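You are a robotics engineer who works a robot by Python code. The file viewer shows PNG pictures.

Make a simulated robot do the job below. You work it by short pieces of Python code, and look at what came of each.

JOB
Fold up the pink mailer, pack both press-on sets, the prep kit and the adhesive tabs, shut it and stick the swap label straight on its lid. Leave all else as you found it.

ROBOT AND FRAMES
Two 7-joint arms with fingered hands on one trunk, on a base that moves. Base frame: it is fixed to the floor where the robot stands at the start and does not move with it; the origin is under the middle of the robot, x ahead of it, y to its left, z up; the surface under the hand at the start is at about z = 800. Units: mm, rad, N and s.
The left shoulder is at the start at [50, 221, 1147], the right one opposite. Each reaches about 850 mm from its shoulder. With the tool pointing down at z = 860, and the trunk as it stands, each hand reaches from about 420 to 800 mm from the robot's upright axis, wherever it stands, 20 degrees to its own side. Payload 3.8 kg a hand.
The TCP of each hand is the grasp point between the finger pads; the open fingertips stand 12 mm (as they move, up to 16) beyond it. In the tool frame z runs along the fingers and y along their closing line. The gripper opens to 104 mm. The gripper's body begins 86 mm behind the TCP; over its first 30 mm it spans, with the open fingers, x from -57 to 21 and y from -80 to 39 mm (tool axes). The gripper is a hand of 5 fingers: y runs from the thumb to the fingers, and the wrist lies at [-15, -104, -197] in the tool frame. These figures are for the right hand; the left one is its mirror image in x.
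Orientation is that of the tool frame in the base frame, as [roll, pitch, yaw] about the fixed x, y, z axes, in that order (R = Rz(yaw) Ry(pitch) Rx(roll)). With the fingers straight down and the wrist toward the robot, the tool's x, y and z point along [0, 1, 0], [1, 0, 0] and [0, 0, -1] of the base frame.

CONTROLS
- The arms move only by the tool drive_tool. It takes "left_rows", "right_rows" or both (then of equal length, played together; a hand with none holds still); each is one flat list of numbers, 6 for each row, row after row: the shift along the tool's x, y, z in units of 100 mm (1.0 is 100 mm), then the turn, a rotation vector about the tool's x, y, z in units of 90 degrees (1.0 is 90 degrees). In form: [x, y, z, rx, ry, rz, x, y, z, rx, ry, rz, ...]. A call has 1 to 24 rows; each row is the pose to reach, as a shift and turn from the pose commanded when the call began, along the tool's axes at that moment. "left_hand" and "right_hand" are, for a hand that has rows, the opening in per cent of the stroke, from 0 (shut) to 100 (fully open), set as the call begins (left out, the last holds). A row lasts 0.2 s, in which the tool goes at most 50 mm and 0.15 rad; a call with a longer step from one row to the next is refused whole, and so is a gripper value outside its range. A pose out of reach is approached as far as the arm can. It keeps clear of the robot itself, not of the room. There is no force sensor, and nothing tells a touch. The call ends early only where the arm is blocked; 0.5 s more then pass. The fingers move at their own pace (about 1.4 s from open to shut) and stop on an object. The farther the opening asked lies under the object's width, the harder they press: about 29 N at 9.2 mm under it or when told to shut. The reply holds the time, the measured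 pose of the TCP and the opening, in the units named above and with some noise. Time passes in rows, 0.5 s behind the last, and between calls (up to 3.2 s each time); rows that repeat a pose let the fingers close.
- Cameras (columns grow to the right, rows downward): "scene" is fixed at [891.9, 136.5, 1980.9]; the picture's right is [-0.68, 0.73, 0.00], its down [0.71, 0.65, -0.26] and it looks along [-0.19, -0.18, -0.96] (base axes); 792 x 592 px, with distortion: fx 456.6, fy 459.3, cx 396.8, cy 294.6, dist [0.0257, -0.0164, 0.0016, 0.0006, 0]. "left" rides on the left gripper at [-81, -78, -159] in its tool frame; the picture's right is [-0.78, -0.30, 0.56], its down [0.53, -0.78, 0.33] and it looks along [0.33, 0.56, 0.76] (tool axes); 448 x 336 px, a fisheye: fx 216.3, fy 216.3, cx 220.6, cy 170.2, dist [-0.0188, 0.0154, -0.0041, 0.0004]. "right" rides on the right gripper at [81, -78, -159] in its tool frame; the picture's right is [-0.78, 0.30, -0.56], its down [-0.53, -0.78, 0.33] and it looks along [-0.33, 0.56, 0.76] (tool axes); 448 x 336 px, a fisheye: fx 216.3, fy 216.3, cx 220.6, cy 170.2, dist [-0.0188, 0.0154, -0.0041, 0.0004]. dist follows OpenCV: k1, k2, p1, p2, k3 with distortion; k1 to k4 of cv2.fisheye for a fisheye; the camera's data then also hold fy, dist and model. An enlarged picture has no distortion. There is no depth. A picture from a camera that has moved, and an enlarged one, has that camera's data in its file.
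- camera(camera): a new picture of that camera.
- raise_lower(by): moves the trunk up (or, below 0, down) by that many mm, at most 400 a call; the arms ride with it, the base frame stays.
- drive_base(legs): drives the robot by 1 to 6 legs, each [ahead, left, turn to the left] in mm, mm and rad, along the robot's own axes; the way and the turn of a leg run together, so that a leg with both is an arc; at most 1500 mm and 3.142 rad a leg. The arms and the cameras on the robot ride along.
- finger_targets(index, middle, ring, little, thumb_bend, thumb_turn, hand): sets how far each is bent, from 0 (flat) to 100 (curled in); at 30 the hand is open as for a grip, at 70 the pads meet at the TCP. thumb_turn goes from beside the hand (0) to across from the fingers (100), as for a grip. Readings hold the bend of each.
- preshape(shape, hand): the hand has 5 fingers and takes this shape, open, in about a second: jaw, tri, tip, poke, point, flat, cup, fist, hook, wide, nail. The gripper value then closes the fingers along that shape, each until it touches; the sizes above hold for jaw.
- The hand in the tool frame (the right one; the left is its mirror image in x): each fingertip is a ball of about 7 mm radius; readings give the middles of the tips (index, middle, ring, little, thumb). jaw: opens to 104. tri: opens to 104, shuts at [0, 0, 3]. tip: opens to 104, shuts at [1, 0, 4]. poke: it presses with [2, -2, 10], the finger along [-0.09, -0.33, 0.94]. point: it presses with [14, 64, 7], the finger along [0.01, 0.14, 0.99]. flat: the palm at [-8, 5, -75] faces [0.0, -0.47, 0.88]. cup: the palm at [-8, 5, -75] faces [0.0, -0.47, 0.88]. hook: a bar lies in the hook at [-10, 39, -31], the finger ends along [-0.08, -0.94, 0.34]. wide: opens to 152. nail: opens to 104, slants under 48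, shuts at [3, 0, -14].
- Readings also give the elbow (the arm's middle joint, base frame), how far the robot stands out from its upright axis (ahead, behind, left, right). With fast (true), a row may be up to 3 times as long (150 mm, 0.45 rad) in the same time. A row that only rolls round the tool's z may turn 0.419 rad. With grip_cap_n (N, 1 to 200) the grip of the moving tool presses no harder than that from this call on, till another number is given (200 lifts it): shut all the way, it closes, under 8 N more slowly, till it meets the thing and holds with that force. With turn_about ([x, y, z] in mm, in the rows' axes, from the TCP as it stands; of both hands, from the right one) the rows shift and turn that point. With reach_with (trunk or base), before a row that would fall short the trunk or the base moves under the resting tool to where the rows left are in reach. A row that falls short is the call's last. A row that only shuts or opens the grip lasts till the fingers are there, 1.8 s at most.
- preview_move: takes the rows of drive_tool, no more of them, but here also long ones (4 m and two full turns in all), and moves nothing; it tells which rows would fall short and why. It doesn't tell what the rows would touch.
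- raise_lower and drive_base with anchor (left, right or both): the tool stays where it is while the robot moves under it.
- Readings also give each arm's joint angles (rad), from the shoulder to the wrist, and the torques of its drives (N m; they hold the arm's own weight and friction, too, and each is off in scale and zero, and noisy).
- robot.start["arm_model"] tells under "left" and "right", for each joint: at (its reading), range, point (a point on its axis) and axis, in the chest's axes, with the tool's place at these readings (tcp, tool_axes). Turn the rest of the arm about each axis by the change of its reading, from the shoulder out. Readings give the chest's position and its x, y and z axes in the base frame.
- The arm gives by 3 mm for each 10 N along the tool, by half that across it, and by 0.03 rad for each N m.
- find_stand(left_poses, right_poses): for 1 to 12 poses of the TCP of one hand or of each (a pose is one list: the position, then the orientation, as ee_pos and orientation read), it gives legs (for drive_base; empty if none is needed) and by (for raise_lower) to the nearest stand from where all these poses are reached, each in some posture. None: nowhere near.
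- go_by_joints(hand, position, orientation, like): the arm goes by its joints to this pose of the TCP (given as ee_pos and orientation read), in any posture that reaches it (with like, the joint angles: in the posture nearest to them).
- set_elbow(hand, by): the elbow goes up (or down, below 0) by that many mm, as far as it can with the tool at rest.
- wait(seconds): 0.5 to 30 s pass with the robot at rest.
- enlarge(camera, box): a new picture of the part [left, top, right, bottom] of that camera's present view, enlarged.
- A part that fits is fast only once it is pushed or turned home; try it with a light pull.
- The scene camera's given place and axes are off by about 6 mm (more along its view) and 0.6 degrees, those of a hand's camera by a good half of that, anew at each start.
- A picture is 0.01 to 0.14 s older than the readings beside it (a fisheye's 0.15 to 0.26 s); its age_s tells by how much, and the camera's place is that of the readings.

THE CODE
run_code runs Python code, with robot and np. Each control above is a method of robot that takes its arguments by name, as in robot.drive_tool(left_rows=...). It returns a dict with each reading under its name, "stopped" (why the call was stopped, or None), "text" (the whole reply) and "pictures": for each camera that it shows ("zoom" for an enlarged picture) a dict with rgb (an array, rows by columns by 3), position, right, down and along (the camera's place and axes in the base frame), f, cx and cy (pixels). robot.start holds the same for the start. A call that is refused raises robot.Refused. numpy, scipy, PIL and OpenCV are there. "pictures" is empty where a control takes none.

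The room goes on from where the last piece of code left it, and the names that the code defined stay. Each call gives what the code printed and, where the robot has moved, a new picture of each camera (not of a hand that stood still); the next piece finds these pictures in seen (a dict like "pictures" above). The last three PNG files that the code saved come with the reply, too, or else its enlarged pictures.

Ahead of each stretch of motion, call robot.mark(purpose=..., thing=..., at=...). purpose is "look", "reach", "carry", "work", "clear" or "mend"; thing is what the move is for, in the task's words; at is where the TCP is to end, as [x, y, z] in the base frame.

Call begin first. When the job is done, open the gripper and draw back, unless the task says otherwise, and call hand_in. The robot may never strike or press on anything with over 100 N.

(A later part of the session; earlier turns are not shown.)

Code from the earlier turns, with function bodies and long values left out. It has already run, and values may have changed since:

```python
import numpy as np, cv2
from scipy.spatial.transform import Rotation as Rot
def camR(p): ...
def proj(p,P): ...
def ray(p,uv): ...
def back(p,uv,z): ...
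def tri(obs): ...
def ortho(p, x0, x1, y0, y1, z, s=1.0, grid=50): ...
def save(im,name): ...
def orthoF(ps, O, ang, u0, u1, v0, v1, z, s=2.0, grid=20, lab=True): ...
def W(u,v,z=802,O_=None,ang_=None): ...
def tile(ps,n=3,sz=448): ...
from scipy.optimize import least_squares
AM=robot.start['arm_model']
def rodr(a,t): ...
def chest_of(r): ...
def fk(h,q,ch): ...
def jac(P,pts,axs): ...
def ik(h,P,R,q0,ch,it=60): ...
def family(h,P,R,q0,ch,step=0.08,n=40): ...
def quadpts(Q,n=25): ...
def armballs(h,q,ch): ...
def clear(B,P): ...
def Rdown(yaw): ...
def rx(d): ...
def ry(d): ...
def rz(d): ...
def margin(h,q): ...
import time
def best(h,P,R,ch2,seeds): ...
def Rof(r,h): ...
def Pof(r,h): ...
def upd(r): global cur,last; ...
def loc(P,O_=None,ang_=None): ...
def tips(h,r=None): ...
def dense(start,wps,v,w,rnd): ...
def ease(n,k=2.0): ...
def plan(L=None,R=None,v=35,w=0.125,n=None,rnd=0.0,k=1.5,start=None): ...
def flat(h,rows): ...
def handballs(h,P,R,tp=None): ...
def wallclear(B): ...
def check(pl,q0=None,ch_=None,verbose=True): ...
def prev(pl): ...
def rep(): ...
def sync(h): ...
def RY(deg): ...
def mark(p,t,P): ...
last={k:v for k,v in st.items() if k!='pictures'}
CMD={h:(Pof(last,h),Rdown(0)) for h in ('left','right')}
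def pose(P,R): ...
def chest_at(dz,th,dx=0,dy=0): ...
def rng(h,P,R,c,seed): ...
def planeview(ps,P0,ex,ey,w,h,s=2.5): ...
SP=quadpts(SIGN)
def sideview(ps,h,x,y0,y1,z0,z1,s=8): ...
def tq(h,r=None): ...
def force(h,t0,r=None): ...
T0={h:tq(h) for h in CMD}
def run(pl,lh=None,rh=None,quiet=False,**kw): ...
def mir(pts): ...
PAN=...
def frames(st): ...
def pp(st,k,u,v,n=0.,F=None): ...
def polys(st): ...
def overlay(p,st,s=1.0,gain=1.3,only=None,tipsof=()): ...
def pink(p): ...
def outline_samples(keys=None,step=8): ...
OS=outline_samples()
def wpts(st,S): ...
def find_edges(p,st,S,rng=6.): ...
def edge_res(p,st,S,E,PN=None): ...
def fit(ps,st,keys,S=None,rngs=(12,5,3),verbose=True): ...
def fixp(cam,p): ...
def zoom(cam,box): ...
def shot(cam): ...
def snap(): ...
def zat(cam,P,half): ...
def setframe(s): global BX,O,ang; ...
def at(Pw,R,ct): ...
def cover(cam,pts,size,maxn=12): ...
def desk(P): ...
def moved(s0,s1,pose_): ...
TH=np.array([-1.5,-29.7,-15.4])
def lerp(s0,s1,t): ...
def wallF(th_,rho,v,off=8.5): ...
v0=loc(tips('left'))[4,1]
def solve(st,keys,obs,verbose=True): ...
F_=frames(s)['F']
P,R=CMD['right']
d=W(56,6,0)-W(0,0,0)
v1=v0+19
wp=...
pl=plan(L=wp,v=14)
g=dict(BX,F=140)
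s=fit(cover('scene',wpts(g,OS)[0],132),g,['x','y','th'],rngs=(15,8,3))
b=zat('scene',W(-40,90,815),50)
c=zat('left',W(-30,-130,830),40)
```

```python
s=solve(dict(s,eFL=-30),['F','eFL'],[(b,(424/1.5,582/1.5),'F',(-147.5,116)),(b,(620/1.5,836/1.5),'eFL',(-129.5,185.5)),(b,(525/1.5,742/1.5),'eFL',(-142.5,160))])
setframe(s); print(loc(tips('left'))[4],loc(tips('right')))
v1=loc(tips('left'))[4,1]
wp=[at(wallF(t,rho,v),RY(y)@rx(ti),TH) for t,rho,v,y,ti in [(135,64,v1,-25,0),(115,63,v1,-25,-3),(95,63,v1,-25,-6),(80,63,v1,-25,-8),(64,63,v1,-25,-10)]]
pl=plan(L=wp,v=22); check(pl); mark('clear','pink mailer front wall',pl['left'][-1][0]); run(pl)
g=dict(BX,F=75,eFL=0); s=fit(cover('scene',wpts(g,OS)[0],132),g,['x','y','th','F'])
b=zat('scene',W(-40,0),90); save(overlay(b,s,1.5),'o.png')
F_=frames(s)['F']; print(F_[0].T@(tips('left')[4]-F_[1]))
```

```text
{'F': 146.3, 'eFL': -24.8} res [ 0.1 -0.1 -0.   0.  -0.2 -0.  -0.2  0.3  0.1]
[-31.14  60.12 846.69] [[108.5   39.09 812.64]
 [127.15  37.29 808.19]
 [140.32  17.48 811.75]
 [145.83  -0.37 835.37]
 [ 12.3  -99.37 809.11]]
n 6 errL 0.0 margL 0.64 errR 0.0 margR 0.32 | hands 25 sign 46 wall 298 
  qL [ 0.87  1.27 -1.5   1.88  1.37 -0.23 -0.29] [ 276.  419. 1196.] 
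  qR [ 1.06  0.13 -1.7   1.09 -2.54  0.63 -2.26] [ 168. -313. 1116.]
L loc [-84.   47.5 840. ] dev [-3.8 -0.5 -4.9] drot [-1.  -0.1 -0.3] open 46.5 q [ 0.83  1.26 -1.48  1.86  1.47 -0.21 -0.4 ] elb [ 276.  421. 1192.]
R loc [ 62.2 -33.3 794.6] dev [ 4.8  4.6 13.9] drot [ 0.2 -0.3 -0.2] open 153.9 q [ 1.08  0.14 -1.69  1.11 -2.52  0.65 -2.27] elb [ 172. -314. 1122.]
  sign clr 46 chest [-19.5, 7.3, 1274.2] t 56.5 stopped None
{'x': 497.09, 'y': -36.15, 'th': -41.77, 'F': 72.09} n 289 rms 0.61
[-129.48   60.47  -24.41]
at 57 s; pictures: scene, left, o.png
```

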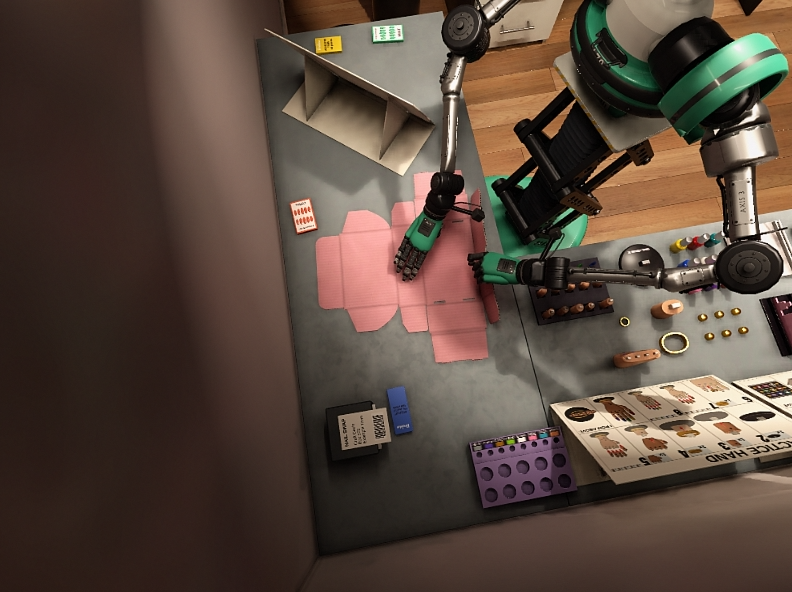

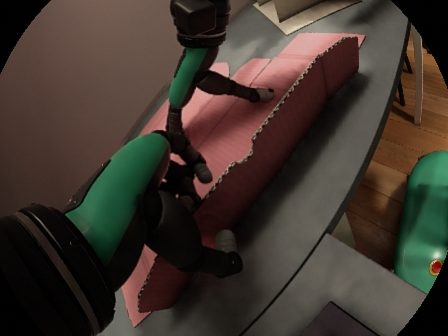

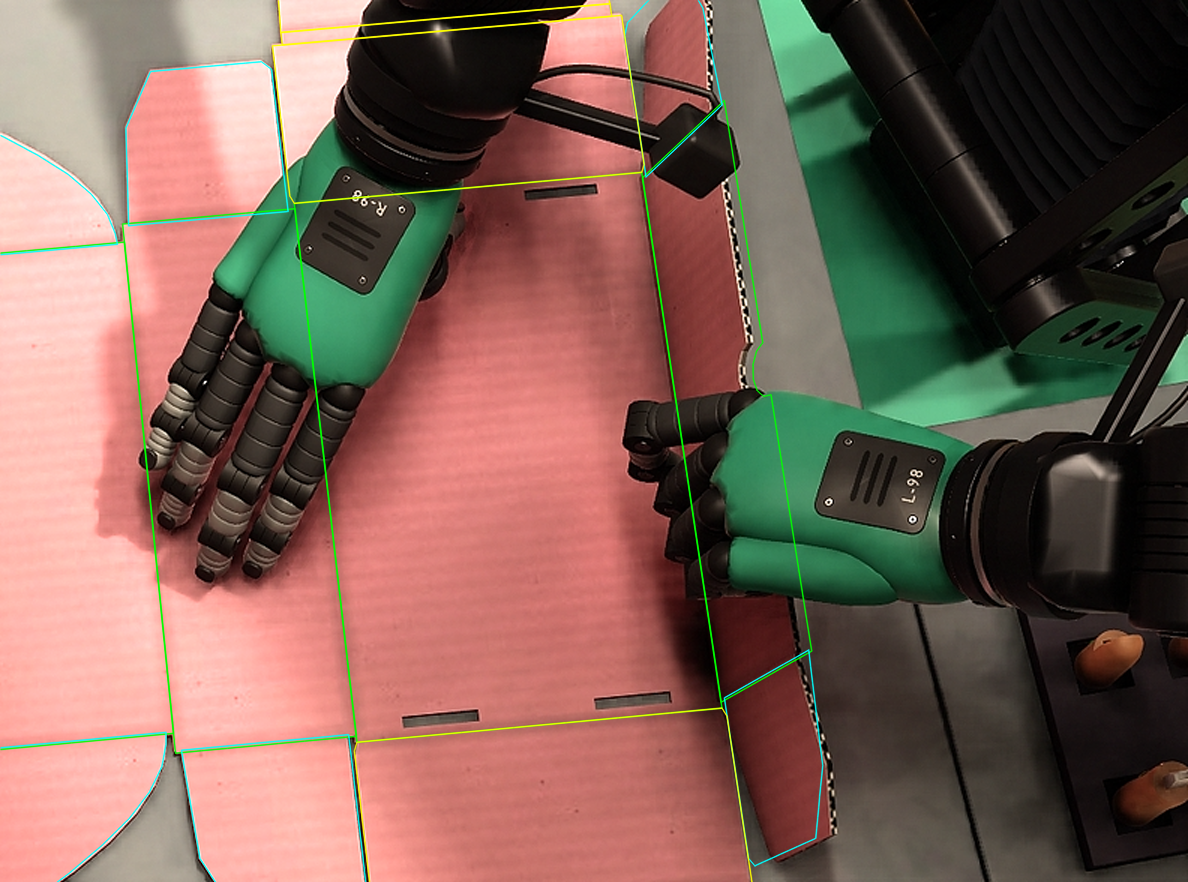

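```python
sync('left')
s=solve(s,['F','eFL','eFR'],[(b,(742/1.5,280/1.5),'F',(-147.5,0),(-147.5,100)),(b,(798/1.5,645/1.5),'F',(-147.5,0),(-147.5,100)),(b,(834/1.5,833/1.5),'eFL',(-129.5,185.5)),(b,(710/1.5,20/1.5),'eFR',(-145.5,-115),(-142.5,-160))]); setframe(s)
lib6=r'''
SHP={'jaw':[[6,58.3,3.4],[-11,59,3.6],[-28,59,0],[-43,57,-19.4],[0,-59,1.8]],
 'shut':[[6,8,4],[-11,8,4],[-27,9,0],[-42,11,-12],[0,-9,3]],
 'wide':[[6.1,82.2,-14.1],[-11.4,83.1,-11.9],[-27.5,79.8,-14.4],[-44.6,73.5,-32.3],[0.2,-83,-13.6]],
 'nail':[[0.7,29.9,-14.1],[-9.5,-4.3,-47.2],[-24.6,-6.9,-55.7],[-36.5,-7.9,-62.1],[1.5,-29.5,-15.4]]}
def jawtips(op):
    t=op/104.; return np.array(SHP['jaw'])*t+(1-t)*np.array([[6,7,4],[-11,7,4],[-27,8,0],[-42,10,-12],[0,-8,3]])
MCP=np.array([[11,35,-77],[-9,37,-76],[-28,33,-78],[-45,25,-83],[8,-15,-98.]]); FL=[86,90,85,70,112]
def hmodel(tp):
    # balls in the right tool frame: x,y,z,r ; rows 0..4 are the tips
    tp=np.array(tp,float); B=[np.r_[t,7.5] for t in tp]
    for i in range(5):
        c=tp[i]-MCP[i]; d=np.linalg.norm(c); sag=np.sqrt(max(3*d*(FL[i]-d)/8,0)); sag=min(sag,30)
        n=np.array([0,c[2],-c[1]]); n/=np.linalg.norm(n)
        if i==4: n=-n
        for t in (0,.2,.4,.58,.74,.88):
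            r=(11-3.5*t) if i<4 else (20,19,15,11,10,8.5)[(0,.2,.4,.58,.74,.88).index(t)]
            B.append(np.r_[MCP[i]+c*t+n*sag*4*t*(1-t),r])
    for x in (6,-16,-40):
        for y,z,r in ((18,-87,15),(-3,-98,17),(-24,-110,19)): B.append([x,y,z,r])
    for t in (0,22,44): B.append([-15,-49-t*.707,-142-t*.707,39])
    B.append([-15+25,-104,-197,44]); B.append([-15-25,-104,-197,44])
    B.append([84,-85,-168,25]); B.append([55,-85,-172,12]); B.append([35,-85,-175,12])
    return np.array(B,float)
def hworld(h,P,R,HB):
    B=HB.copy()
    if h=='left': B[:,0]*=-1
    B[:,:3]=P+B[:,:3]@R.T; return B
def curtips(h): return np.array(last[h+'_fingertips'])*[1 if h=='right' else -1,1,1]
PQ={k:np.array(PAN[k][3],float) for k in PAN}
def pdist(k,F,X):
    # distance of points to panel k, signed offset along its inner normal, inside flag
    R,t=F[k]; L=(X-t)@R; Q=PQ[k]; A=Q; D=np.roll(Q,-1,0)-Q
    d=L[:,None,:2]-A[None]; s=np.clip((d*D).sum(2)/(D*D).sum(1),0,1); e=np.linalg.norm(d-s[...,None]*D,axis=2).min(1)
    y=L[:,1:2]; x=L[:,0:1]; cr=((A[:,1]>y)!=((A+D)[:,1]>y))&(x<A[:,0]+(y-A[:,1])*D[:,0]/np.where(D[:,1]==0,1e-9,D[:,1])); ins=cr.sum(1)%2==1
    return np.where(ins,abs(L[:,2]),np.hypot(e,L[:,2])),L[:,2],ins,e
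def pclear(B,F,keys=None,side=None):
    out=[]
    for k in (keys or PAN):
        d,n,ins,e=pdist(k,F,B[:,:3])
        if side and k in side: d=np.where(ins&(n*side[k]<0),-np.minimum(abs(n),e),d)
        out.append(d-B[:,3]-1.5)
    return np.array(out)
def chest_for(dz,th):
    # dz from the start height; the chest leans forward as it sinks
    t=dz/120.; pit=0.1416-0.107*t; Rz=rz(th); return (Rz@np.array([8.1-30.4*t,-2,1152.5+dz])+[2.5,1.5,0],Rz@Rot.from_rotvec([0,pit,0]).as_matrix())
def optimize(h,knots,q0,ch_,HB,margin_=6,wsm=12.,other=None,nfev=60,wq=None,verbose=True):
    # knots: list of dict(st=..., task=fn(P,R,B,F)->residuals, free=ball rows allowed to touch, keys, side)
    lo,hi=np.array(AM[h]['range']).T; n=len(knots); Fs=[frames(k['st']) for k in knots]
    def kres(i,q):
        k=knots[i]; P,R,pts,axs=fk(h,q,ch_); B=hworld(h,P,R,HB)
        c=pclear(B,Fs[i],k.get('keys'),k.get('side')); m=np.full(len(B),float(k.get('m',margin_))); m[list(k.get('free',[]))]=-0.5
        r=[np.asarray(k['task'](P,R,B,Fs[i]),float),np.maximum(0,m-c.min(0)),np.maximum(0,801+np.maximum(m,2)+B[:,3]-B[:,2]),
           [100*max(0,0.35-q[3])],100*np.maximum(0,0.12-np.minimum(q-lo,hi-q))]
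        if h=='right': r.append([max(0,35-clear(armballs(h,q,ch_),SP))])
        r.append([0.5*max(0,985-pts[3][2])])
        o=k.get('other',other)
        if o is not None: r.append(np.maximum(0,12-(np.linalg.norm(B[:,None,:3]-o[None,:,:3],axis=2)-B[:,3:4]-o[None,:,3]).min(1)))
        return np.concatenate(r),R
    def f(x):
        Q=x.reshape(n,7); return np.concatenate([kres(i,Q[i])[0] for i in range(n)]+[wsm*(Q[1:]-Q[:-1]).ravel(),2*wsm*(Q[2:]-2*Q[1:-1]+Q[:-2]).ravel()])
    def J(x):
        Q=x.reshape(n,7); blocks=[]
        for i in range(n):
            r0=kres(i,Q[i])[0]; Bk=np.zeros((len(r0),7*n))
            for j in range(7):
                q=Q[i].copy(); q[j]+=1e-4; Bk[:,7*i+j]=(kres(i,q)[0]-r0)/1e-4
            blocks.append(Bk)
        I=np.eye(7*n); return np.vstack(blocks+[wsm*(I[7:]-I[:-7]),2*wsm*(I[14:]-2*I[7:-7]+I[:-14])])
    x0=np.clip(np.array(q0 if np.ndim(q0)==2 else [q0]*n,float),lo+1e-3,hi-1e-3).ravel()
    r=least_squares(f,x0,J,bounds=(np.tile(lo,n),np.tile(hi,n)),max_nfev=nfev); Q=r.x.reshape(n,7)
    if verbose:
        print('cost %.0f'%r.cost)
        for i in range(n):
            P,R,pts,_=fk(h,Q[i],ch_); B=hworld(h,P,R,HB); Rl=rz(-knots[i]['st']['th'])@R
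            print(i,'maxres %.1f'%abs(kres(i,Q[i])[0]).max(),'q',Q[i],'y',Rl[:,1],'z',Rl[:,2],'elb',pts[3].round())
    return Q,r.cost
def draw3(items,st,name='o.png',views=((0,2),(1,2),(1,0)),s=0.9,cols=3):
    # items: list of (state, [ball arrays]); orthographic views in the frame of st
    O_=np.array([st['x'],st['y']]); a_=np.radians(st['th']); ims=[]
    for s_,Bs in items:
        for a,b in views:
            im=np.full((int(420*s),int(560*s),3),255,np.uint8)
            def px(L):
                L=np.atleast_2d(L); x=L[:,a]*(-1 if a==1 else 1)+280; y=(420-(L[:,b]-770)) if b==2 else 210-L[:,b]
                return (np.stack([x,y],1)*s).round().astype(np.int32)
            if b==2: cv2.line(im,(0,int(389*s)),(2000,int(389*s)),(120,120,120),1)
            for k,Q in polys(s_).items(): cv2.polylines(im,[px(loc(Q,O_,a_))],True,(220,60,90),1,cv2.LINE_AA)
            for B,c in zip(Bs,((0,130,0),(0,0,200))):
                for j,(p,r) in enumerate(zip(px(loc(B[:,:3],O_,a_)),B[:,3])): cv2.circle(im,tuple(p.tolist()),int(r*s),c if j>4 else (0,0,0),1 if j>4 else -1,cv2.LINE_AA)
            cv2.rectangle(im,(0,0),(im.shape[1]-1,im.shape[0]-1),(0,0,0)); ims.append(im)
    save(tile(ims,cols,ims[0].shape[1]),name)
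'''
open('lib6.py','w').write(lib6); exec(lib6)
def hov(p,s_=1.5,gain=1.5,hands=('left','right')):
    im=cv2.resize(np.clip(p['rgb']*float(gain),0,255).astype('uint8'),None,fx=s_,fy=s_)
    for h in hands:
        for B in hworld(h,Pof(last,h),Rof(last,h),hmodel(curtips(h))):
            uv=proj(p,B[:3])[0]*s_; d=(B[:3]-p['position'])@p['along']
            if d>40: cv2.circle(im,tuple(uv.astype(int).tolist()),int(B[3]*p['f']*s_/d),(255,255,0),1,cv2.LINE_AA)
    return im
save(hov(b),'o.png'); c=zat('left',Pof(last,'right')+[0,0,60],55); save(hov(c,2,2,('right',)),'o2.png')
print(chest_for(120,-21.1),chest_of(last))
```

```text
{'F': 75.9, 'eFL': -9.8, 'eFR': -10.0} res [ 0.3 -0.3  0.3 -0.2 -0.1 -0. ]
(array([ -19.02,    7.66, 1272.5 ]), array([[ 0.93,  0.36,  0.03],
       [-0.36,  0.93, -0.01],
       [-0.03,  0.  ,  1.  ]])) (array([ -19.5,    7.3, 1274.2]), array([[ 0.93,  0.36,  0.03],
       [-0.36,  0.93, -0.01],
       [-0.03,  0.  ,  1.  ]]))
at 57 s; pictures: o.png, o2.png
```

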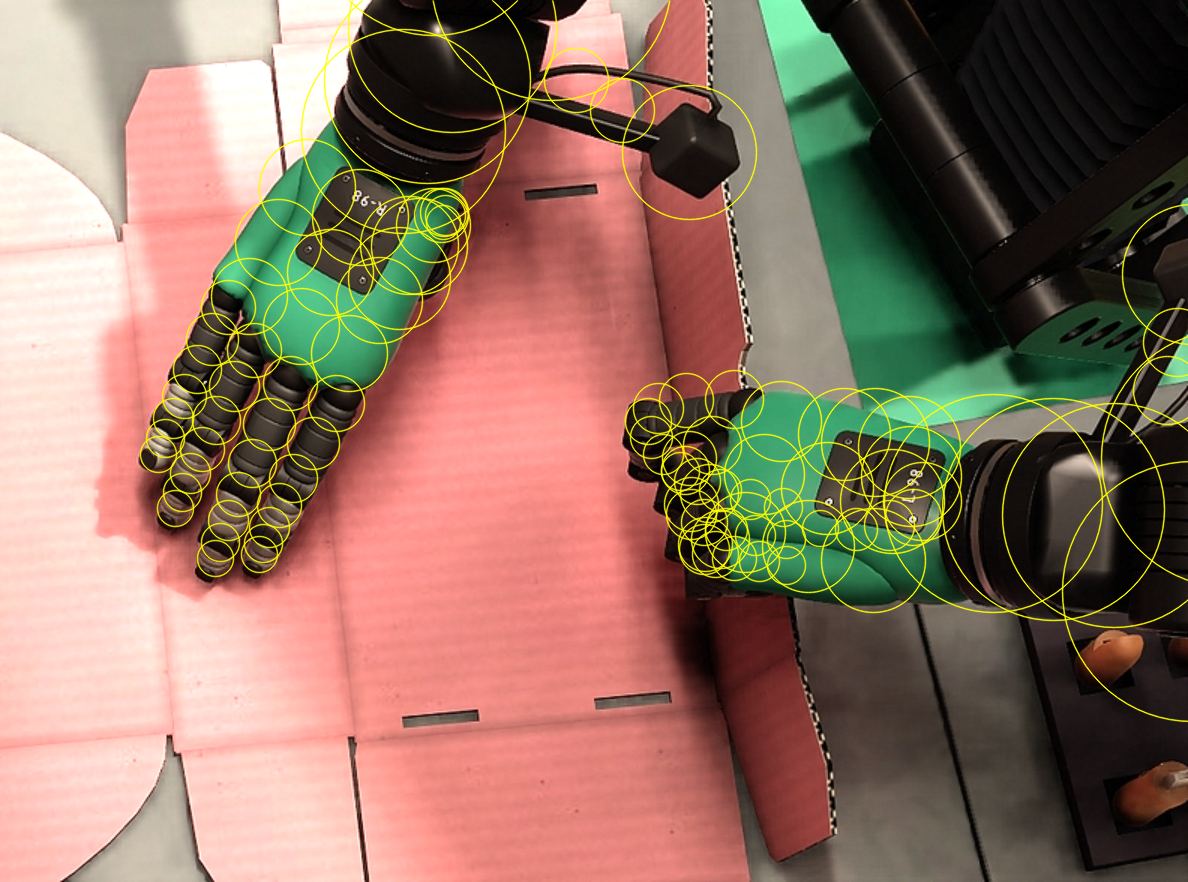

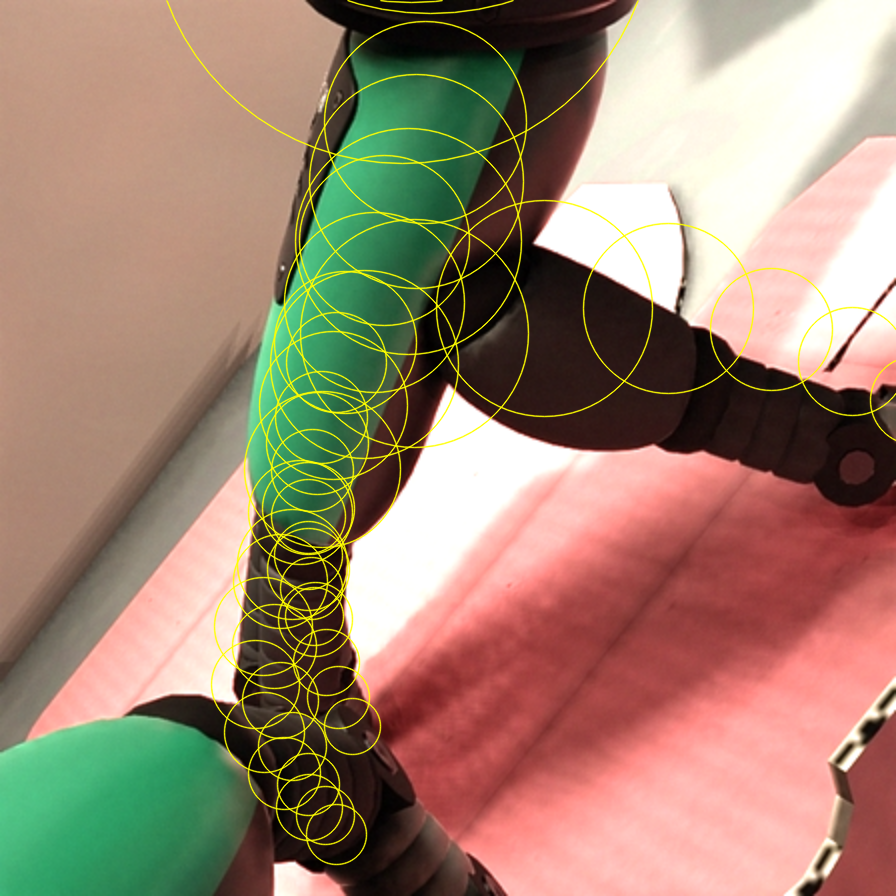

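```python
FL=[85,89,85,72,107]
t0=time.time()
GB=dict(BX,x=455.,y=-20.,th=-30.)
def pushB(P,R,B,F,tip=1):
    L=(B[tip,:3]-F['B'][1])@F['B'][0]; rho=L[0]-74.5
    return [2*(L[2]+9),max(0,L[1]-100),0.3*(rho-68),max(0,rho-85),max(0,55-rho)]
side={k:-1 for k in ('B','lid','T','eBL','dL')}
def knotsB(G_,ths=(50,70,90,110,130,148)):
    return [dict(st=dict(G_,B=t,lid=-5,eBL=-25 if t>140 else 0),task=pushB,free=[0,1,2,3],keys=['B','lid','T','eBL','dL','F','eFL'],side=side) for t in ths]
def Rzy(z,y,th):
    z=np.array(z,float); z/=np.linalg.norm(z); y=np.array(y,float); y-=z*(y@z); y/=np.linalg.norm(y); return rz(th)@np.array([np.cross(y,z),y,z]).T
def seedsB(G_,c,HB,ths=(50,70,90,110,130,148)):
    Q=[]; q=np.array(last['left_joint angles'])
    for t in ths:
        n=np.array([np.sin(np.radians(t)),0,-np.cos(np.radians(t))]); f=np.clip((t-80)/68,0,1)
        R=Rzy(np.array([0,-1,-0.2])*(1-f)+f*np.array([0,-0.3,-1]),n*(1-f)+f*np.array([0.3,-1,0]),G_['th'])
        X=pp(dict(G_,B=t),'B',74.5+68,100,-9); q,e=ik('left',X-R@(HB[1,:3]*[-1,1,1]),R,q,c,200); Q.append(q)
    return np.array(Q)
RES={}
for shp in ('jaw','wide'):
  for dz,th in ((120,-21),(20,-21),(20,-38)):
    c=chest_for(dz,th); HB=hmodel(SHP[shp]); print(shp,dz,th)
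    RES[shp,dz,th]=optimize('left',knotsB(GB),seedsB(GB,c,HB),c,HB,nfev=40)
print(time.time()-t0)
```

```text
jaw 120 -21
cost 1149
0 maxres 18.6 q [ 1.02  0.77 -1.43  0.75  2.64 -1.06  0.09] y [ 0.82  0.06 -0.57] z [-0.11 -0.96 -0.25] elb [ 343.  300. 1147.]
1 maxres 14.2 q [ 0.97  0.82 -1.39  0.8   2.68 -1.12 -0.27] y [ 0.93 -0.09 -0.35] z [-0.22 -0.91 -0.34] elb [ 335.  316. 1144.]
2 maxres 6.5 q [ 0.88  0.84 -1.27  0.83  2.61 -1.19 -0.55] y [ 0.96 -0.25 -0.16] z [-0.29 -0.84 -0.45] elb [ 325.  324. 1134.]
3 maxres 3.9 q [ 0.75  0.86 -1.11  0.87  2.59 -1.22 -0.84] y [ 0.94 -0.35  0.06] z [-0.26 -0.8  -0.54] elb [ 309.  337. 1120.]
4 maxres 2.0 q [ 0.68  0.87 -1.01  0.89  2.52 -1.29 -1.14] y [ 0.82 -0.51  0.25] z [-0.23 -0.71 -0.67] elb [ 299.  345. 1115.]
5 maxres 1.2 q [ 0.66  0.86 -0.96  0.89  2.39 -1.33 -1.41] y [ 0.64 -0.69  0.33] z [-0.19 -0.56 -0.81] elb [ 298.  344. 1113.]
jaw 20 -21
cost 917
0 maxres 17.4 q [ 1.14  1.03 -1.31  1.15  2.53 -1.08  0.32] y [ 0.82 -0.01 -0.58] z [-0.16 -0.97 -0.2 ] elb [ 348.  355. 1082.]
1 maxres 13.3 q [ 0.98  1.07 -1.12  1.23  2.51 -1.11 -0.01] y [ 0.93 -0.14 -0.34] z [-0.25 -0.92 -0.31] elb [ 330.  372. 1070.]
2 maxres 7.1 q [ 0.82  1.1  -0.96  1.28  2.52 -1.15 -0.32] y [ 0.96 -0.26 -0.11] z [-0.28 -0.87 -0.41] elb [ 315.  383. 1060.]
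3 maxres 2.4 q [ 0.68  1.12 -0.84  1.32  2.56 -1.18 -0.59] y [ 0.93 -0.35  0.08] z [-0.27 -0.83 -0.49] elb [ 299.  393. 1053.]
4 maxres 1.6 q [ 0.62  1.14 -0.77  1.35  2.5  -1.23 -0.86] y [ 0.83 -0.51  0.23] z [-0.26 -0.72 -0.64] elb [ 292.  400. 1054.]
5 maxres 1.2 q [ 0.61  1.12 -0.73  1.35  2.37 -1.3  -1.11] y [ 0.66 -0.69  0.31] z [-0.22 -0.57 -0.79] elb [ 293.  398. 1051.]
jaw 20 -38
cost 1137
0 maxres 22.0 q [-0.58  1.52  0.3   1.53  2.56 -0.88  0.28] y [ 0.84  0.07 -0.54] z [-0.16 -0.91 -0.37] elb [ 365.  367. 1146.]
1 maxres 14.7 q [-0.45  1.33  0.27  1.53  2.44 -1.03  0.03] y [ 0.92 -0.1  -0.38] z [-0.27 -0.87 -0.41] elb [ 340.  379. 1102.]
2 maxres 5.3 q [-0.39  1.15  0.33  1.52  2.36 -1.19 -0.2 ] y [ 0.95 -0.26 -0.18] z [-0.31 -0.85 -0.43] elb [ 314.  380. 1058.]
3 maxres 2.6 q [-0.4   0.96  0.43  1.53  2.3  -1.27 -0.48] y [ 0.94 -0.34  0.08] z [-0.26 -0.83 -0.49] elb [ 278.  376. 1018.]
4 maxres 3.5 q [-0.41  0.87  0.5   1.55  2.2  -1.35 -0.76] y [ 0.84 -0.47  0.26] z [-0.21 -0.73 -0.65] elb [ 261.  373. 1003.]
5 maxres 2.1 q [-0.4   0.86  0.53  1.58  2.09 -1.43 -1.02] y [ 0.67 -0.67  0.33] z [-0.17 -0.57 -0.8 ] elb [ 260.  372. 1001.]
wide 120 -21
cost 1882
0 maxres 22.7 q [ 0.95  0.87 -1.38  0.93  2.75 -1.    0.03] y [ 0.85  0.03 -0.52] z [-0.07 -0.98 -0.17] elb [ 329.  331. 1148.]
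1 maxres 18.7 q [ 0.94  0.87 -1.34  0.87  2.69 -1.18 -0.27] y [ 0.93 -0.16 -0.33] z [-0.26 -0.92 -0.28] elb [ 329.  329. 1146.]
2 maxres 15.8 q [ 0.89  0.86 -1.28  0.83  2.63 -1.31 -0.6 ] y [ 0.93 -0.36 -0.13] z [-0.38 -0.82 -0.42] elb [ 325.  330. 1140.]
3 maxres 9.3 q [ 0.84  0.83 -1.21  0.76  2.52 -1.36 -0.89] y [ 0.87 -0.49  0.01] z [-0.39 -0.71 -0.58] elb [ 321.  324. 1127.]
4 maxres 2.6 q [ 0.78  0.83 -1.1   0.79  2.39 -1.4  -1.15] y [ 0.75 -0.64  0.14] z [-0.37 -0.59 -0.72] elb [ 315.  328. 1121.]
5 maxres 0.5 q [ 0.73  0.83 -1.01  0.84  2.26 -1.42 -1.38] y [ 0.58 -0.79  0.22] z [-0.31 -0.46 -0.83] elb [ 309.  331. 1116.]
wide 20 -21
cost 3134
0 maxres 22.5 q [ 1.13  1.2  -1.31  1.52  2.38 -0.78  0.54] y [ 0.83  0.14 -0.55] z [-0.03 -0.96 -0.29] elb [ 323.  394. 1104.]
1 maxres 19.4 q [ 0.84  1.26 -1.07  1.53  2.66 -0.84 -0.04] y [ 0.96 -0.01 -0.28] z [-0.09 -0.96 -0.28] elb [ 298.  411. 1090.]
2 maxres 19.0 q [ 0.59  1.26 -0.84  1.51  2.72 -0.96 -0.49] y [ 0.99 -0.17  0.02] z [-0.15 -0.9  -0.41] elb [ 281.  420. 1079.]
3 maxres 12.8 q [ 0.52  1.14 -0.71  1.36  2.53 -1.15 -0.82] y [ 0.89 -0.4   0.21] z [-0.21 -0.77 -0.6 ] elb [ 282.  405. 1049.]
4 maxres 5.0 q [ 0.53  1.06 -0.63  1.28  2.35 -1.33 -0.99] y [ 0.75 -0.6   0.27] z [-0.26 -0.65 -0.71] elb [ 288.  390. 1032.]
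5 maxres 0.3 q [ 0.59  1.05 -0.61  1.31  2.15 -1.44 -1.14] y [ 0.55 -0.8   0.23] z [-0.28 -0.43 -0.86] elb [ 295.  387. 1036.]
wide 20 -38
cost 1115
0 maxres 17.8 q [ 1.68  1.35 -2.07  1.2   2.76 -1.32 -0.02] y [ 0.74 -0.28 -0.61] z [-0.53 -0.8  -0.27] elb [ 412.  314. 1152.]
1 maxres 14.2 q [ 1.88  1.43 -2.28  1.32  2.74 -1.29 -0.21] y [ 0.79 -0.38 -0.48] z [-0.57 -0.73 -0.37] elb [ 398.  333. 1161.]
2 maxres 12.0 q [ 2.02  1.57 -2.42  1.42  2.76 -1.23 -0.49] y [ 0.86 -0.44 -0.27] z [-0.51 -0.72 -0.47] elb [ 371.  362. 1153.]
3 maxres 5.4 q [ 2.04  1.64 -2.46  1.47  2.76 -1.21 -0.75] y [ 0.85 -0.52 -0.09] z [-0.48 -0.67 -0.56] elb [ 355.  375. 1145.]
4 maxres 1.1 q [ 2.04  1.72 -2.45  1.54  2.69 -1.21 -0.99] y [ 0.77 -0.63  0.07] z [-0.42 -0.6  -0.68] elb [ 337.  388. 1138.]
5 maxres 0.8 q [ 2.03  1.75 -2.43  1.59  2.59 -1.18 -1.2 ] y [ 0.64 -0.75  0.14] z [-0.37 -0.47 -0.8 ] elb [ 332.  392. 1136.]
18.28265118598938
at 57 s; pictures: none, as the robot has not moved
```

```python
def mkpush(rho0):
    def f(P,R,B,F):
        L=(B[:3,:3]-F['B'][1])@F['B'][0]; rho=L[1,0]-74.5
        return [2*(L[:,2].max()+9),max(0,L[1,1]-96),0.25*(rho-rho0),max(0,L[:,1].max()-104)]
    return f
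THS=(48,62,76,90,105,120,135,148); RH=(112,102,92,84,76,70,65,62)
def knotsB(G_):
    return [dict(st=dict(G_,B=t,lid=0,eBL=-20 if t>140 else 0),task=mkpush(r),free=[0,1,2,3],keys=['B','lid','T','eBL','dL','F','eFL'],side=side,m=5) for t,r in zip(THS,RH)]
c=chest_of(last); HB=hmodel(SHP['jaw'])
for G_ in (dict(BX,x=455.,y=-20.,th=-30.),dict(BX,x=462.,y=-22.,th=-36.)):
    KB=knotsB(G_); QB,cost=optimize('left',KB,seedsB(G_,c,HB,THS),c,HB,nfev=60)
    if G_['th']==-30: draw3([(KB[i]['st'],[hworld('left',*fk('left',QB[i],c)[:2],HB)]) for i in (0,3,5,7)],G_)
```

```text
cost 3561
0 maxres 22.3 q [ 0.93  0.82 -1.29  0.92  2.54 -0.9  -0.02] y [ 0.91  0.08 -0.41] z [-0.08 -0.93 -0.35] elb [ 331.  318. 1142.]
1 maxres 17.8 q [ 0.84  0.82 -1.17  0.87  2.64 -1.04 -0.26] y [ 0.96 -0.03 -0.28] z [-0.11 -0.95 -0.29] elb [ 321.  324. 1130.]
2 maxres 19.5 q [ 0.7   0.83 -1.05  0.87  2.74 -1.1  -0.44] y [ 0.99 -0.05 -0.17] z [-0.09 -0.97 -0.22] elb [ 303.  332. 1112.]
3 maxres 14.5 q [ 0.62  0.84 -0.98  0.89  2.77 -1.11 -0.81] y [ 0.99 -0.11  0.11] z [-0.07 -0.93 -0.37] elb [ 291.  339. 1103.]
4 maxres 8.2 q [ 0.63  0.85 -1.01  0.89  2.72 -1.17 -0.98] y [ 0.95 -0.25  0.2 ] z [-0.13 -0.86 -0.49] elb [ 293.  342. 1108.]
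5 maxres 3.3 q [ 0.67  0.85 -1.    0.87  2.58 -1.28 -1.24] y [ 0.8  -0.49  0.34] z [-0.16 -0.73 -0.67] elb [ 299.  340. 1113.]
6 maxres 2.4 q [ 0.73  0.85 -1.    0.88  2.4  -1.32 -1.47] y [ 0.59 -0.72  0.36] z [-0.14 -0.53 -0.84] elb [ 307.  336. 1120.]
7 maxres 0.6 q [ 0.76  0.86 -1.02  0.93  2.24 -1.32 -1.66] y [ 0.37 -0.88  0.3 ] z [-0.07 -0.35 -0.93] elb [ 311.  336. 1126.]
cost 3668
0 maxres 20.9 q [ 0.98  0.67 -1.28  0.69  2.51 -1.05 -0.01] y [ 0.88  0.12 -0.47] z [-0.03 -0.95 -0.31] elb [ 344.  276. 1135.]
1 maxres 23.6 q [ 0.93  0.68 -1.21  0.66  2.61 -1.15 -0.29] y [ 0.96  0.01 -0.28] z [-0.08 -0.95 -0.3 ] elb [ 339.  281. 1128.]
2 maxres 15.3 q [ 0.85  0.71 -1.16  0.65  2.71 -1.21 -0.55] y [ 0.99 -0.03 -0.1 ] z [-0.06 -0.95 -0.31] elb [ 328.  294. 1119.]
3 maxres 15.5 q [ 0.76  0.71 -1.06  0.66  2.72 -1.25 -0.78] y [ 0.99 -0.08  0.07] z [-0.05 -0.93 -0.37] elb [ 316.  299. 1105.]
4 maxres 7.6 q [ 0.79  0.71 -1.09  0.64  2.61 -1.3  -1.01] y [ 0.95 -0.27  0.18] z [-0.12 -0.82 -0.56] elb [ 320.  297. 1110.]
5 maxres 3.3 q [ 0.84  0.69 -1.09  0.58  2.52 -1.46 -1.29] y [ 0.8  -0.5   0.33] z [-0.16 -0.71 -0.68] elb [ 328.  289. 1117.]
6 maxres 2.3 q [ 0.9   0.69 -1.13  0.58  2.37 -1.48 -1.56] y [ 0.59 -0.73  0.34] z [-0.14 -0.51 -0.85] elb [ 336.  284. 1127.]
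7 maxres 0.6 q [ 0.94  0.7  -1.16  0.64  2.25 -1.46 -1.78] y [ 0.36 -0.89  0.29] z [-0.07 -0.34 -0.94] elb [ 340.  285. 1133.]
at 57 s; pictures: o.png
```

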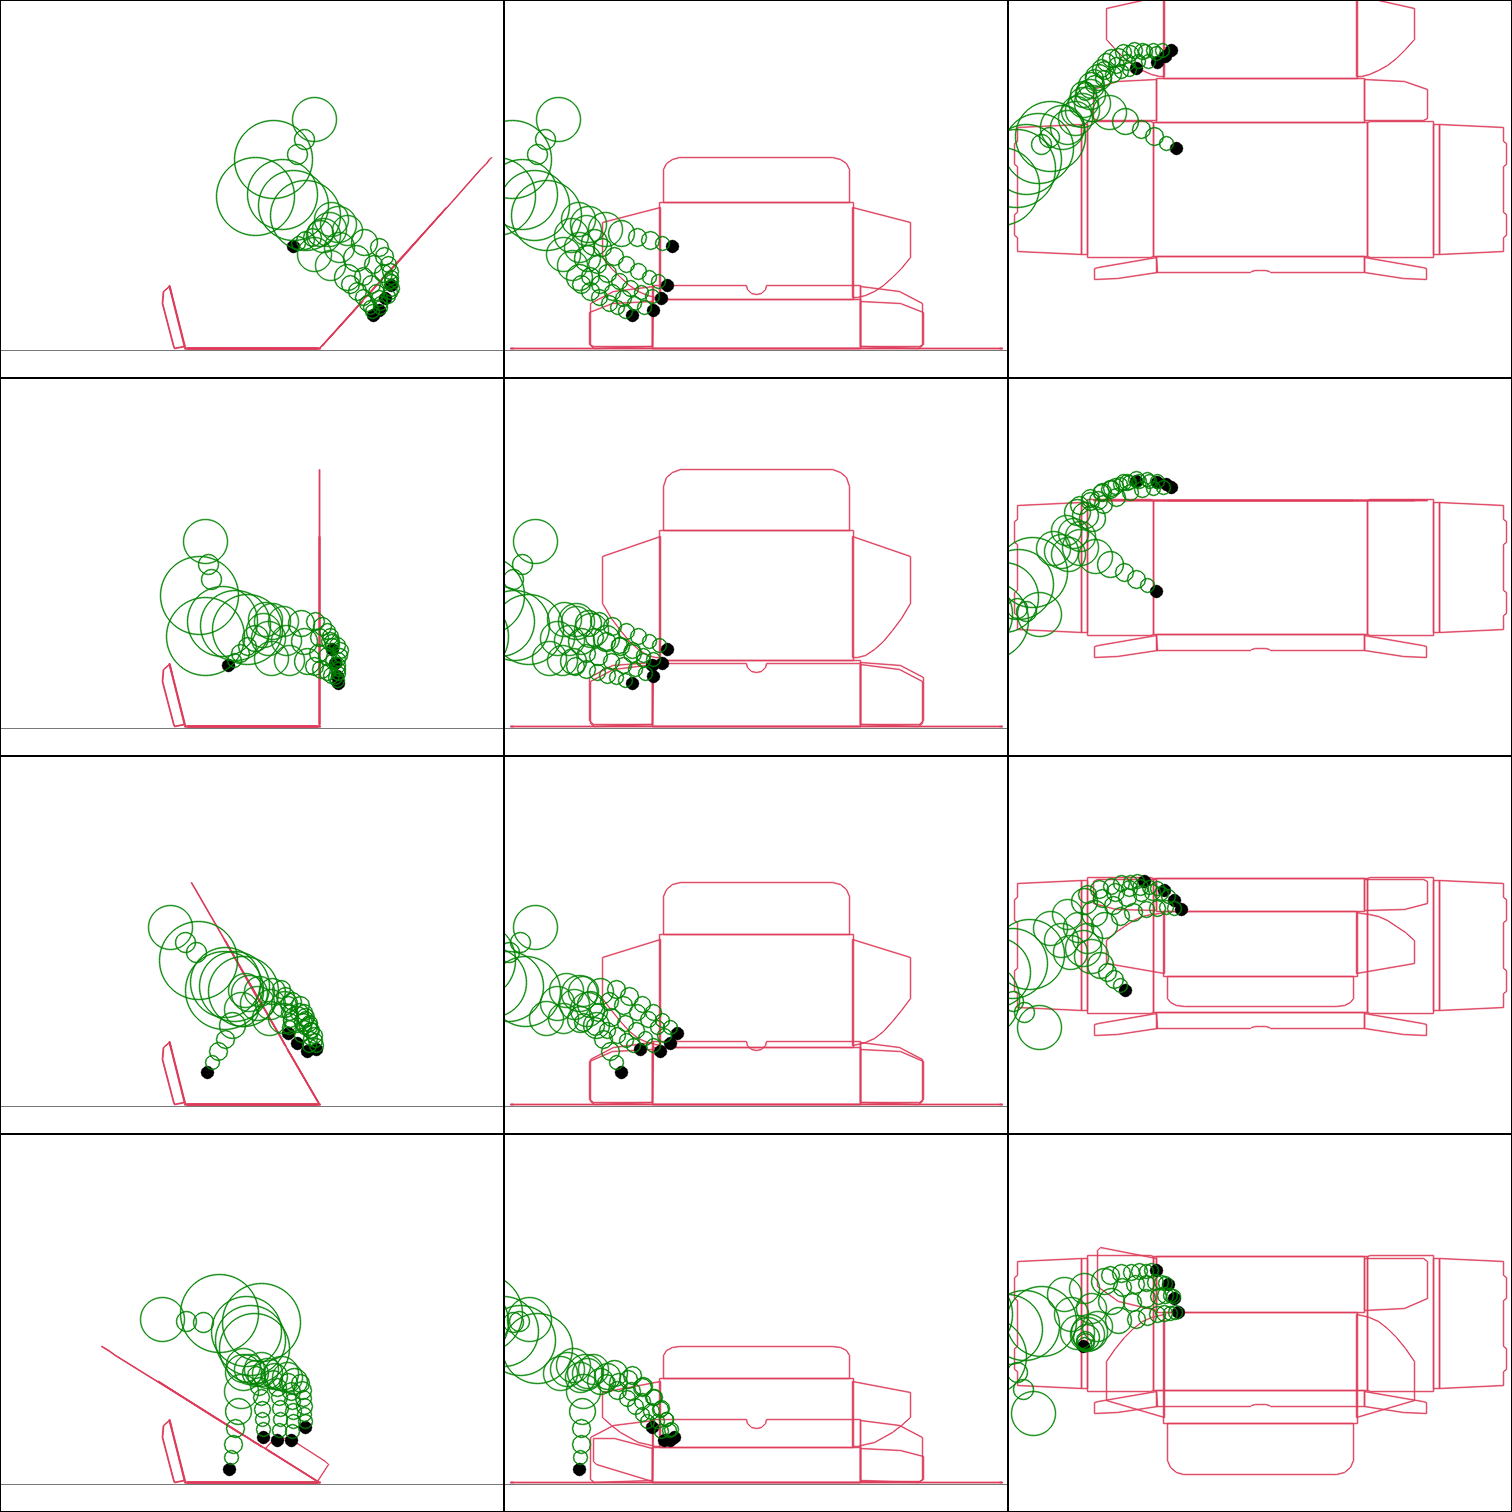

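```python
def seedsB(G_,c,HB,ths,yaw=25,rhos=RH):
    Q=[]; q=np.array([0.9,0.85,-1.3,0.9,2.5,-1.1,0])
    for t,rho in zip(ths,rhos):
        n=np.array([np.sin(np.radians(t)),0,-np.cos(np.radians(t))]); f=np.clip((t-90)/58,0,1); ev=np.array([0,1.,0]); er=np.array([np.cos(np.radians(t)),0,np.sin(np.radians(t))])
        ya=np.radians(yaw+f*20); z=-ev*np.cos(ya)-n*np.sin(ya)-er*0.2; y=n*np.cos(ya)-ev*np.sin(ya)
        R=Rzy(z,y,G_['th'])
        X=pp(dict(G_,B=t),'B',74.5+rho,97,-9); q,e=ik('left',X-R@(HB[1,:3]*[-1,1,1]),R,q,c,200); Q.append(q)
    return np.array(Q)
def mkpush(rho0):
    def f(P,R,B,F):
        L=(B[:3,:3]-F['B'][1])@F['B'][0]; rho=L[1,0]-74.5
        return [2*(L[1,2]+9),max(0,L[1,1]-97),0.25*(rho-rho0),0.5*(L[0,2]-L[2,2])]
    return f
def knotsB(G_):
    return [dict(st=dict(G_,B=t,lid=0,dL=8,eBL=-20 if t>140 else 0),task=mkpush(r),free=[0,1,2,3],keys=['B','lid','T','eBL','dL','F','eFL'],side=side,m=3) for t,r in zip(THS,RH)]
SHP['j20']=[[6,73,-5],[-11,74,-3],[-28,72,-6],[-44,66,-26],[0,-59,1.8]]
G_=dict(BX,x=455.,y=-20.,th=-30.); RES={}
for shp in ('jaw','j20'):
  for dz,th in ((120,-21),(30,-21),(60,-33)):
    c=chest_for(dz,th); HB=hmodel(SHP[shp]); KB=knotsB(G_)
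    RES[shp,dz,th]=optimize('left',KB,seedsB(G_,c,HB,THS),c,HB,nfev=60,verbose=False); print(shp,dz,th,round(RES[shp,dz,th][1]))
k=min(RES,key=lambda k:RES[k][1]); print(k); c=chest_for(*k[1:]); HB=hmodel(SHP[k[0]]); QB,_=optimize('left',KB,RES[k][0],c,HB,nfev=20)
draw3([(KB[i]['st'],[hworld('left',*fk('left',QB[i],c)[:2],HB)]) for i in (0,3,5,7)],G_)
```

```text
jaw 120 -21 927
jaw 30 -21 62
jaw 60 -33 93
j20 120 -21 468
j20 30 -21 72
j20 60 -33 28
('j20', 60, -33)
cost 28
0 maxres 0.9 q [ 0.77  0.71 -0.29  0.48  2.15 -1.76  0.3 ] y [ 0.74 -0.37 -0.56] z [-0.27 -0.93  0.26] elb [ 387.  233. 1050.]
1 maxres 0.2 q [ 0.72  0.77 -0.31  0.62  2.09 -1.81  0.12] y [ 0.77 -0.43 -0.46] z [-0.46 -0.89  0.07] elb [ 383.  251. 1053.]
2 maxres 0.1 q [ 0.68  0.83 -0.32  0.76  2.03 -1.84 -0.06] y [ 0.77 -0.51 -0.38] z [-0.59 -0.79 -0.14] elb [ 379.  268. 1056.]
3 maxres 0.1 q [ 0.65  0.88 -0.34  0.89  1.96 -1.86 -0.24] y [ 0.74 -0.6  -0.31] z [-0.68 -0.66 -0.33] elb [ 375.  282. 1060.]
4 maxres 0.2 q [ 0.62  0.93 -0.36  1.01  1.89 -1.85 -0.4 ] y [ 0.67 -0.69 -0.27] z [-0.71 -0.5  -0.49] elb [ 371.  295. 1065.]
5 maxres 0.2 q [ 0.59  0.96 -0.38  1.12  1.81 -1.83 -0.54] y [ 0.58 -0.77 -0.26] z [-0.71 -0.33 -0.62] elb [ 367.  304. 1068.]
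6 maxres 0.5 q [ 0.56  0.99 -0.41  1.22  1.74 -1.8  -0.67] y [ 0.49 -0.83 -0.27] z [-0.67 -0.16 -0.72] elb [ 364.  312. 1071.]
7 maxres 0.9 q [ 0.54  1.02 -0.43  1.31  1.66 -1.77 -0.78] y [ 0.39 -0.88 -0.29] z [-0.61 -0.01 -0.8 ] elb [ 362.  318. 1074.]
at 57 s; pictures: o.png
```

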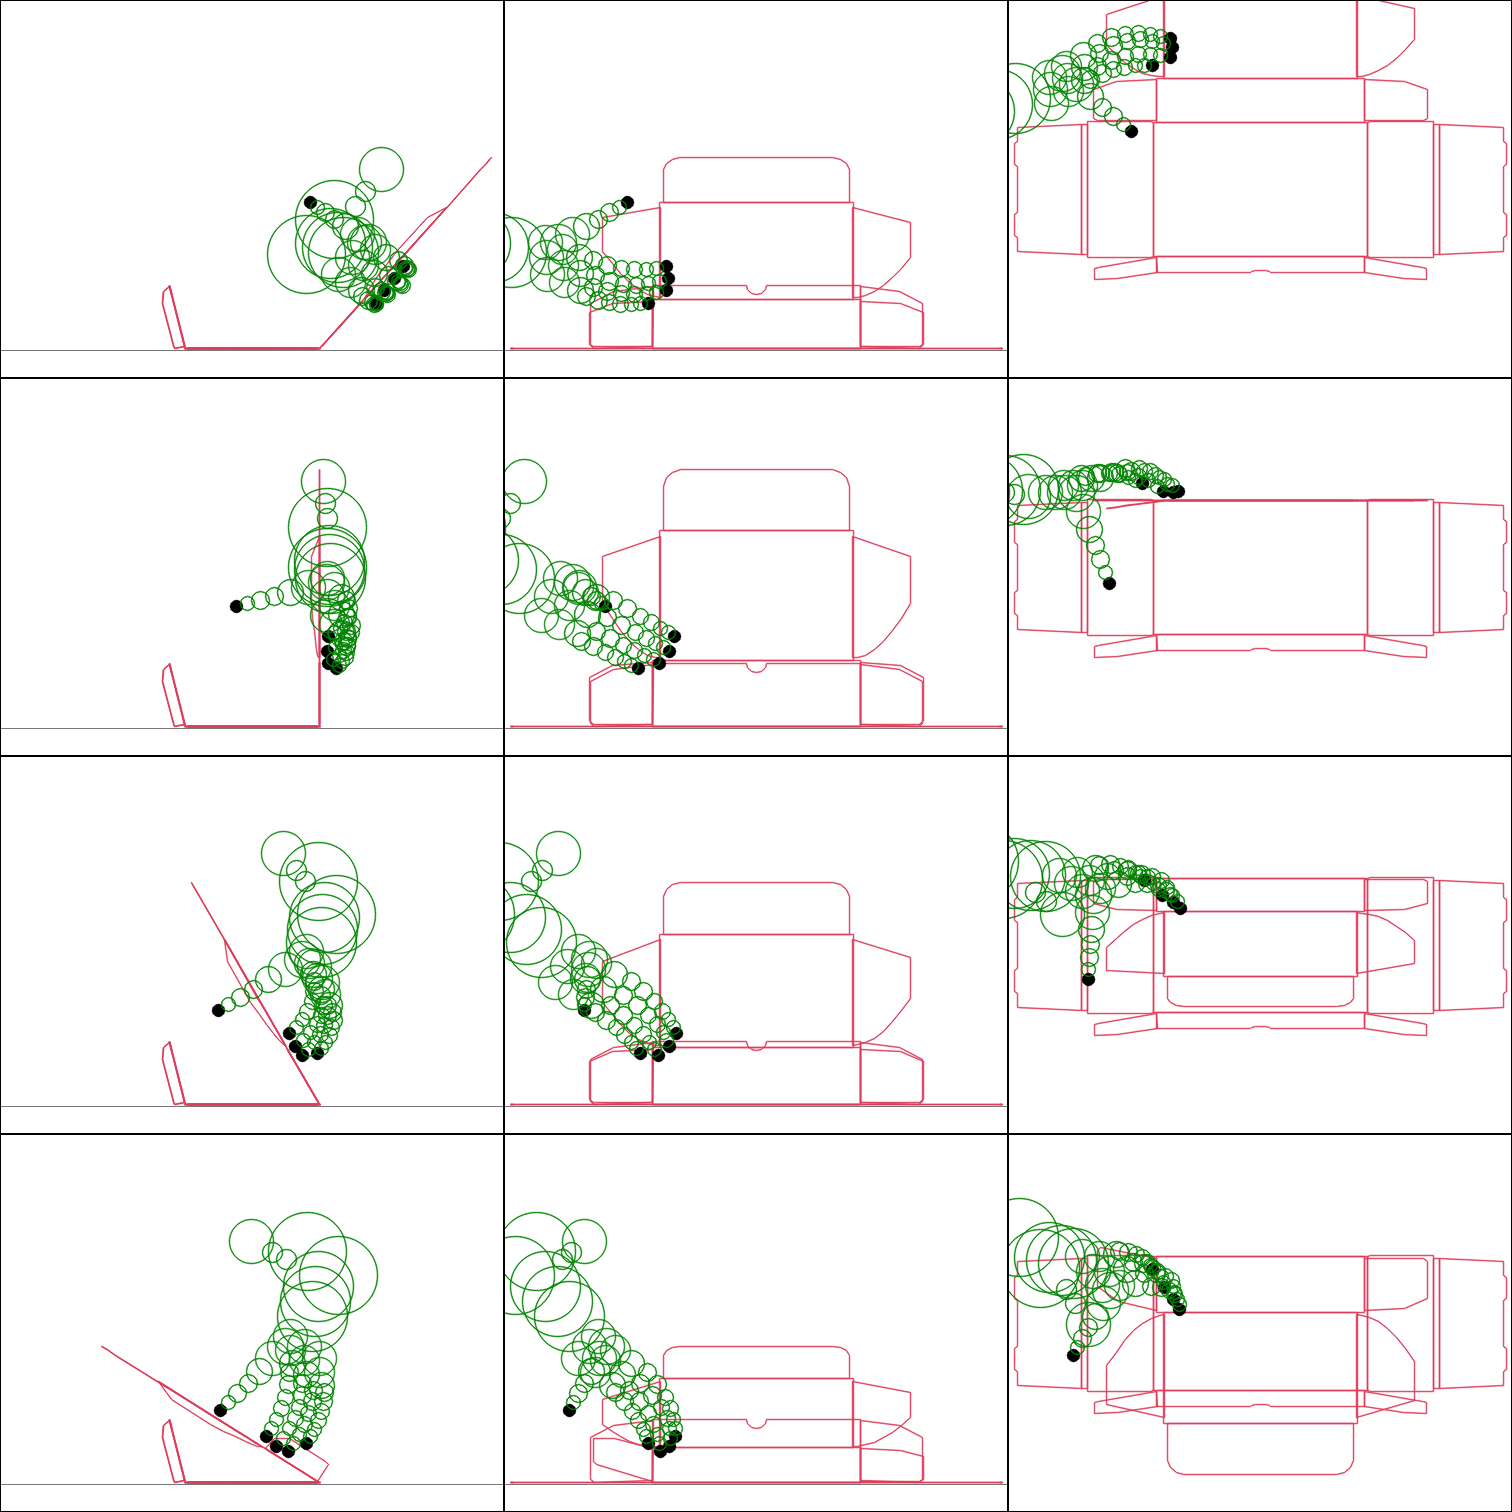

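```python
def tilted(G_,phi,**kw):
    # blank tipped about its front crease, rear up
    a=np.radians(G_['th']); f=np.array([G_['x'],G_['y']])-74.5*np.array([np.cos(a),np.sin(a)]); p=np.radians(phi)
    c=f+74.5*np.cos(p)*np.array([np.cos(a),np.sin(a)])
    return dict(G_,x=c[0],y=c[1],z=G_['z']+74.5*np.sin(p),pitch=-phi,**kw)
def mkpush(rho0,v=97):
    def f(P,R,B,F):
        L=(B[:3,:3]-F['B'][1])@F['B'][0]; rho=L[1,0]-74.5
        return [2*(L[1,2]+9),max(0,L[1,1]-v),0.25*(rho-rho0),0.3*(L[0,2]-L[2,2])]
    return f
SEQ=[(26,-12,112),(20,8,112),(10,30,112),(0,50,110),(0,64,101),(0,78,91),(0,92,83),(0,106,76),(0,120,70),(0,134,65),(0,148,62)]
def knotsB(G_):
    return [dict(st=tilted(G_,ph,B=t,lid=0,dL=8,F=50 if ph>0 else 76,eBL=-20 if t>140 else 0),task=mkpush(r),free=[0,1,2,3],keys=['B','lid','T','eBL','dL','F','eFL','oL','iL'],side=side,m=3) for ph,t,r in SEQ]
RES={}; HB=hmodel(SHP['j20'])
for nm,G_,dz,th in (('here',BX,20,-42),('here',BX,-20,-36),('near',dict(BX,x=468.,y=-22.,th=-36.),30,-36),('near2',dict(BX,x=465.,y=-25.,th=-32.),40,-33)):
    c=chest_for(dz,th); KB=knotsB(G_); sd=seedsB(G_,c,HB,[max(45,t) for _,t,_ in SEQ],rhos=[r for _,_,r in SEQ])
    RES[nm,dz,th]=optimize('left',KB,sd,c,HB,nfev=60,verbose=False)+(KB,); print(nm,dz,th,round(RES[nm,dz,th][1]))
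k=min(RES,key=lambda k:RES[k][1]); print(k); c=chest_for(*k[1:]); KB=RES[k][2]; QB,_=optimize('left',KB,RES[k][0],c,HB,nfev=20)
draw3([(KB[i]['st'],[hworld('left',*fk('left',QB[i],c)[:2],HB)]) for i in (0,1,3,6)],KB[-1]['st'])
```

```text
here 20 -42 298
here -20 -36 230
near 30 -36 150
near2 40 -33 66
('near2', 40, -33)
cost 66
0 maxres 2.8 q [ 1.02  0.66 -0.28  0.35  1.93 -1.77  0.89] y [ 0.4  -0.33 -0.85] z [ 0.01 -0.93  0.37] elb [ 418.  199. 1067.]
1 maxres 1.7 q [ 0.97  0.67 -0.22  0.4   1.94 -1.81  0.72] y [ 0.54 -0.36 -0.76] z [-0.12 -0.93  0.36] elb [ 414.  205. 1060.]
2 maxres 1.2 q [ 0.9   0.67 -0.15  0.44  1.94 -1.82  0.54] y [ 0.66 -0.37 -0.66] z [-0.2  -0.93  0.32] elb [ 406.  212. 1047.]
3 maxres 1.0 q [ 0.8   0.67 -0.09  0.51  1.94 -1.82  0.34] y [ 0.76 -0.37 -0.54] z [-0.28 -0.93  0.24] elb [ 394.  222. 1030.]
4 maxres 0.6 q [ 0.7   0.69 -0.04  0.63  1.97 -1.87  0.12] y [ 0.83 -0.42 -0.37] z [-0.41 -0.91  0.11] elb [ 381.  238. 1019.]
5 maxres 0.5 q [ 0.6   0.71 -0.01  0.74  1.99 -1.89 -0.11] y [ 0.86 -0.47 -0.19] z [-0.48 -0.88 -0.04] elb [ 367.  254. 1008.]
6 maxres 0.4 q [ 0.51  0.73  0.02  0.81  2.01 -1.89 -0.34] y [ 0.86 -0.51 -0.01] z [-0.5  -0.85 -0.18] elb [ 353.  268. 1000.]
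7 maxres 0.3 q [ 0.45  0.74  0.03  0.86  2.   -1.89 -0.57] y [ 0.82 -0.56  0.13] z [-0.49 -0.81 -0.33] elb [345. 277. 996.]
8 maxres 0.3 q [ 0.42  0.76  0.02  0.89  1.97 -1.89 -0.78] y [ 0.74 -0.63  0.23] z [-0.48 -0.74 -0.47] elb [341. 282. 996.]
9 maxres 0.9 q [ 0.43  0.78 -0.02  0.92  1.9  -1.89 -0.96] y [ 0.65 -0.72  0.26] z [-0.47 -0.64 -0.6 ] elb [ 343.  286. 1000.]
10 maxres 1.6 q [ 0.45  0.81 -0.07  0.95  1.82 -1.89 -1.11] y [ 0.53 -0.81  0.24] z [-0.46 -0.51 -0.72] elb [ 348.  288. 1007.]
at 57 s; pictures: o.png
```

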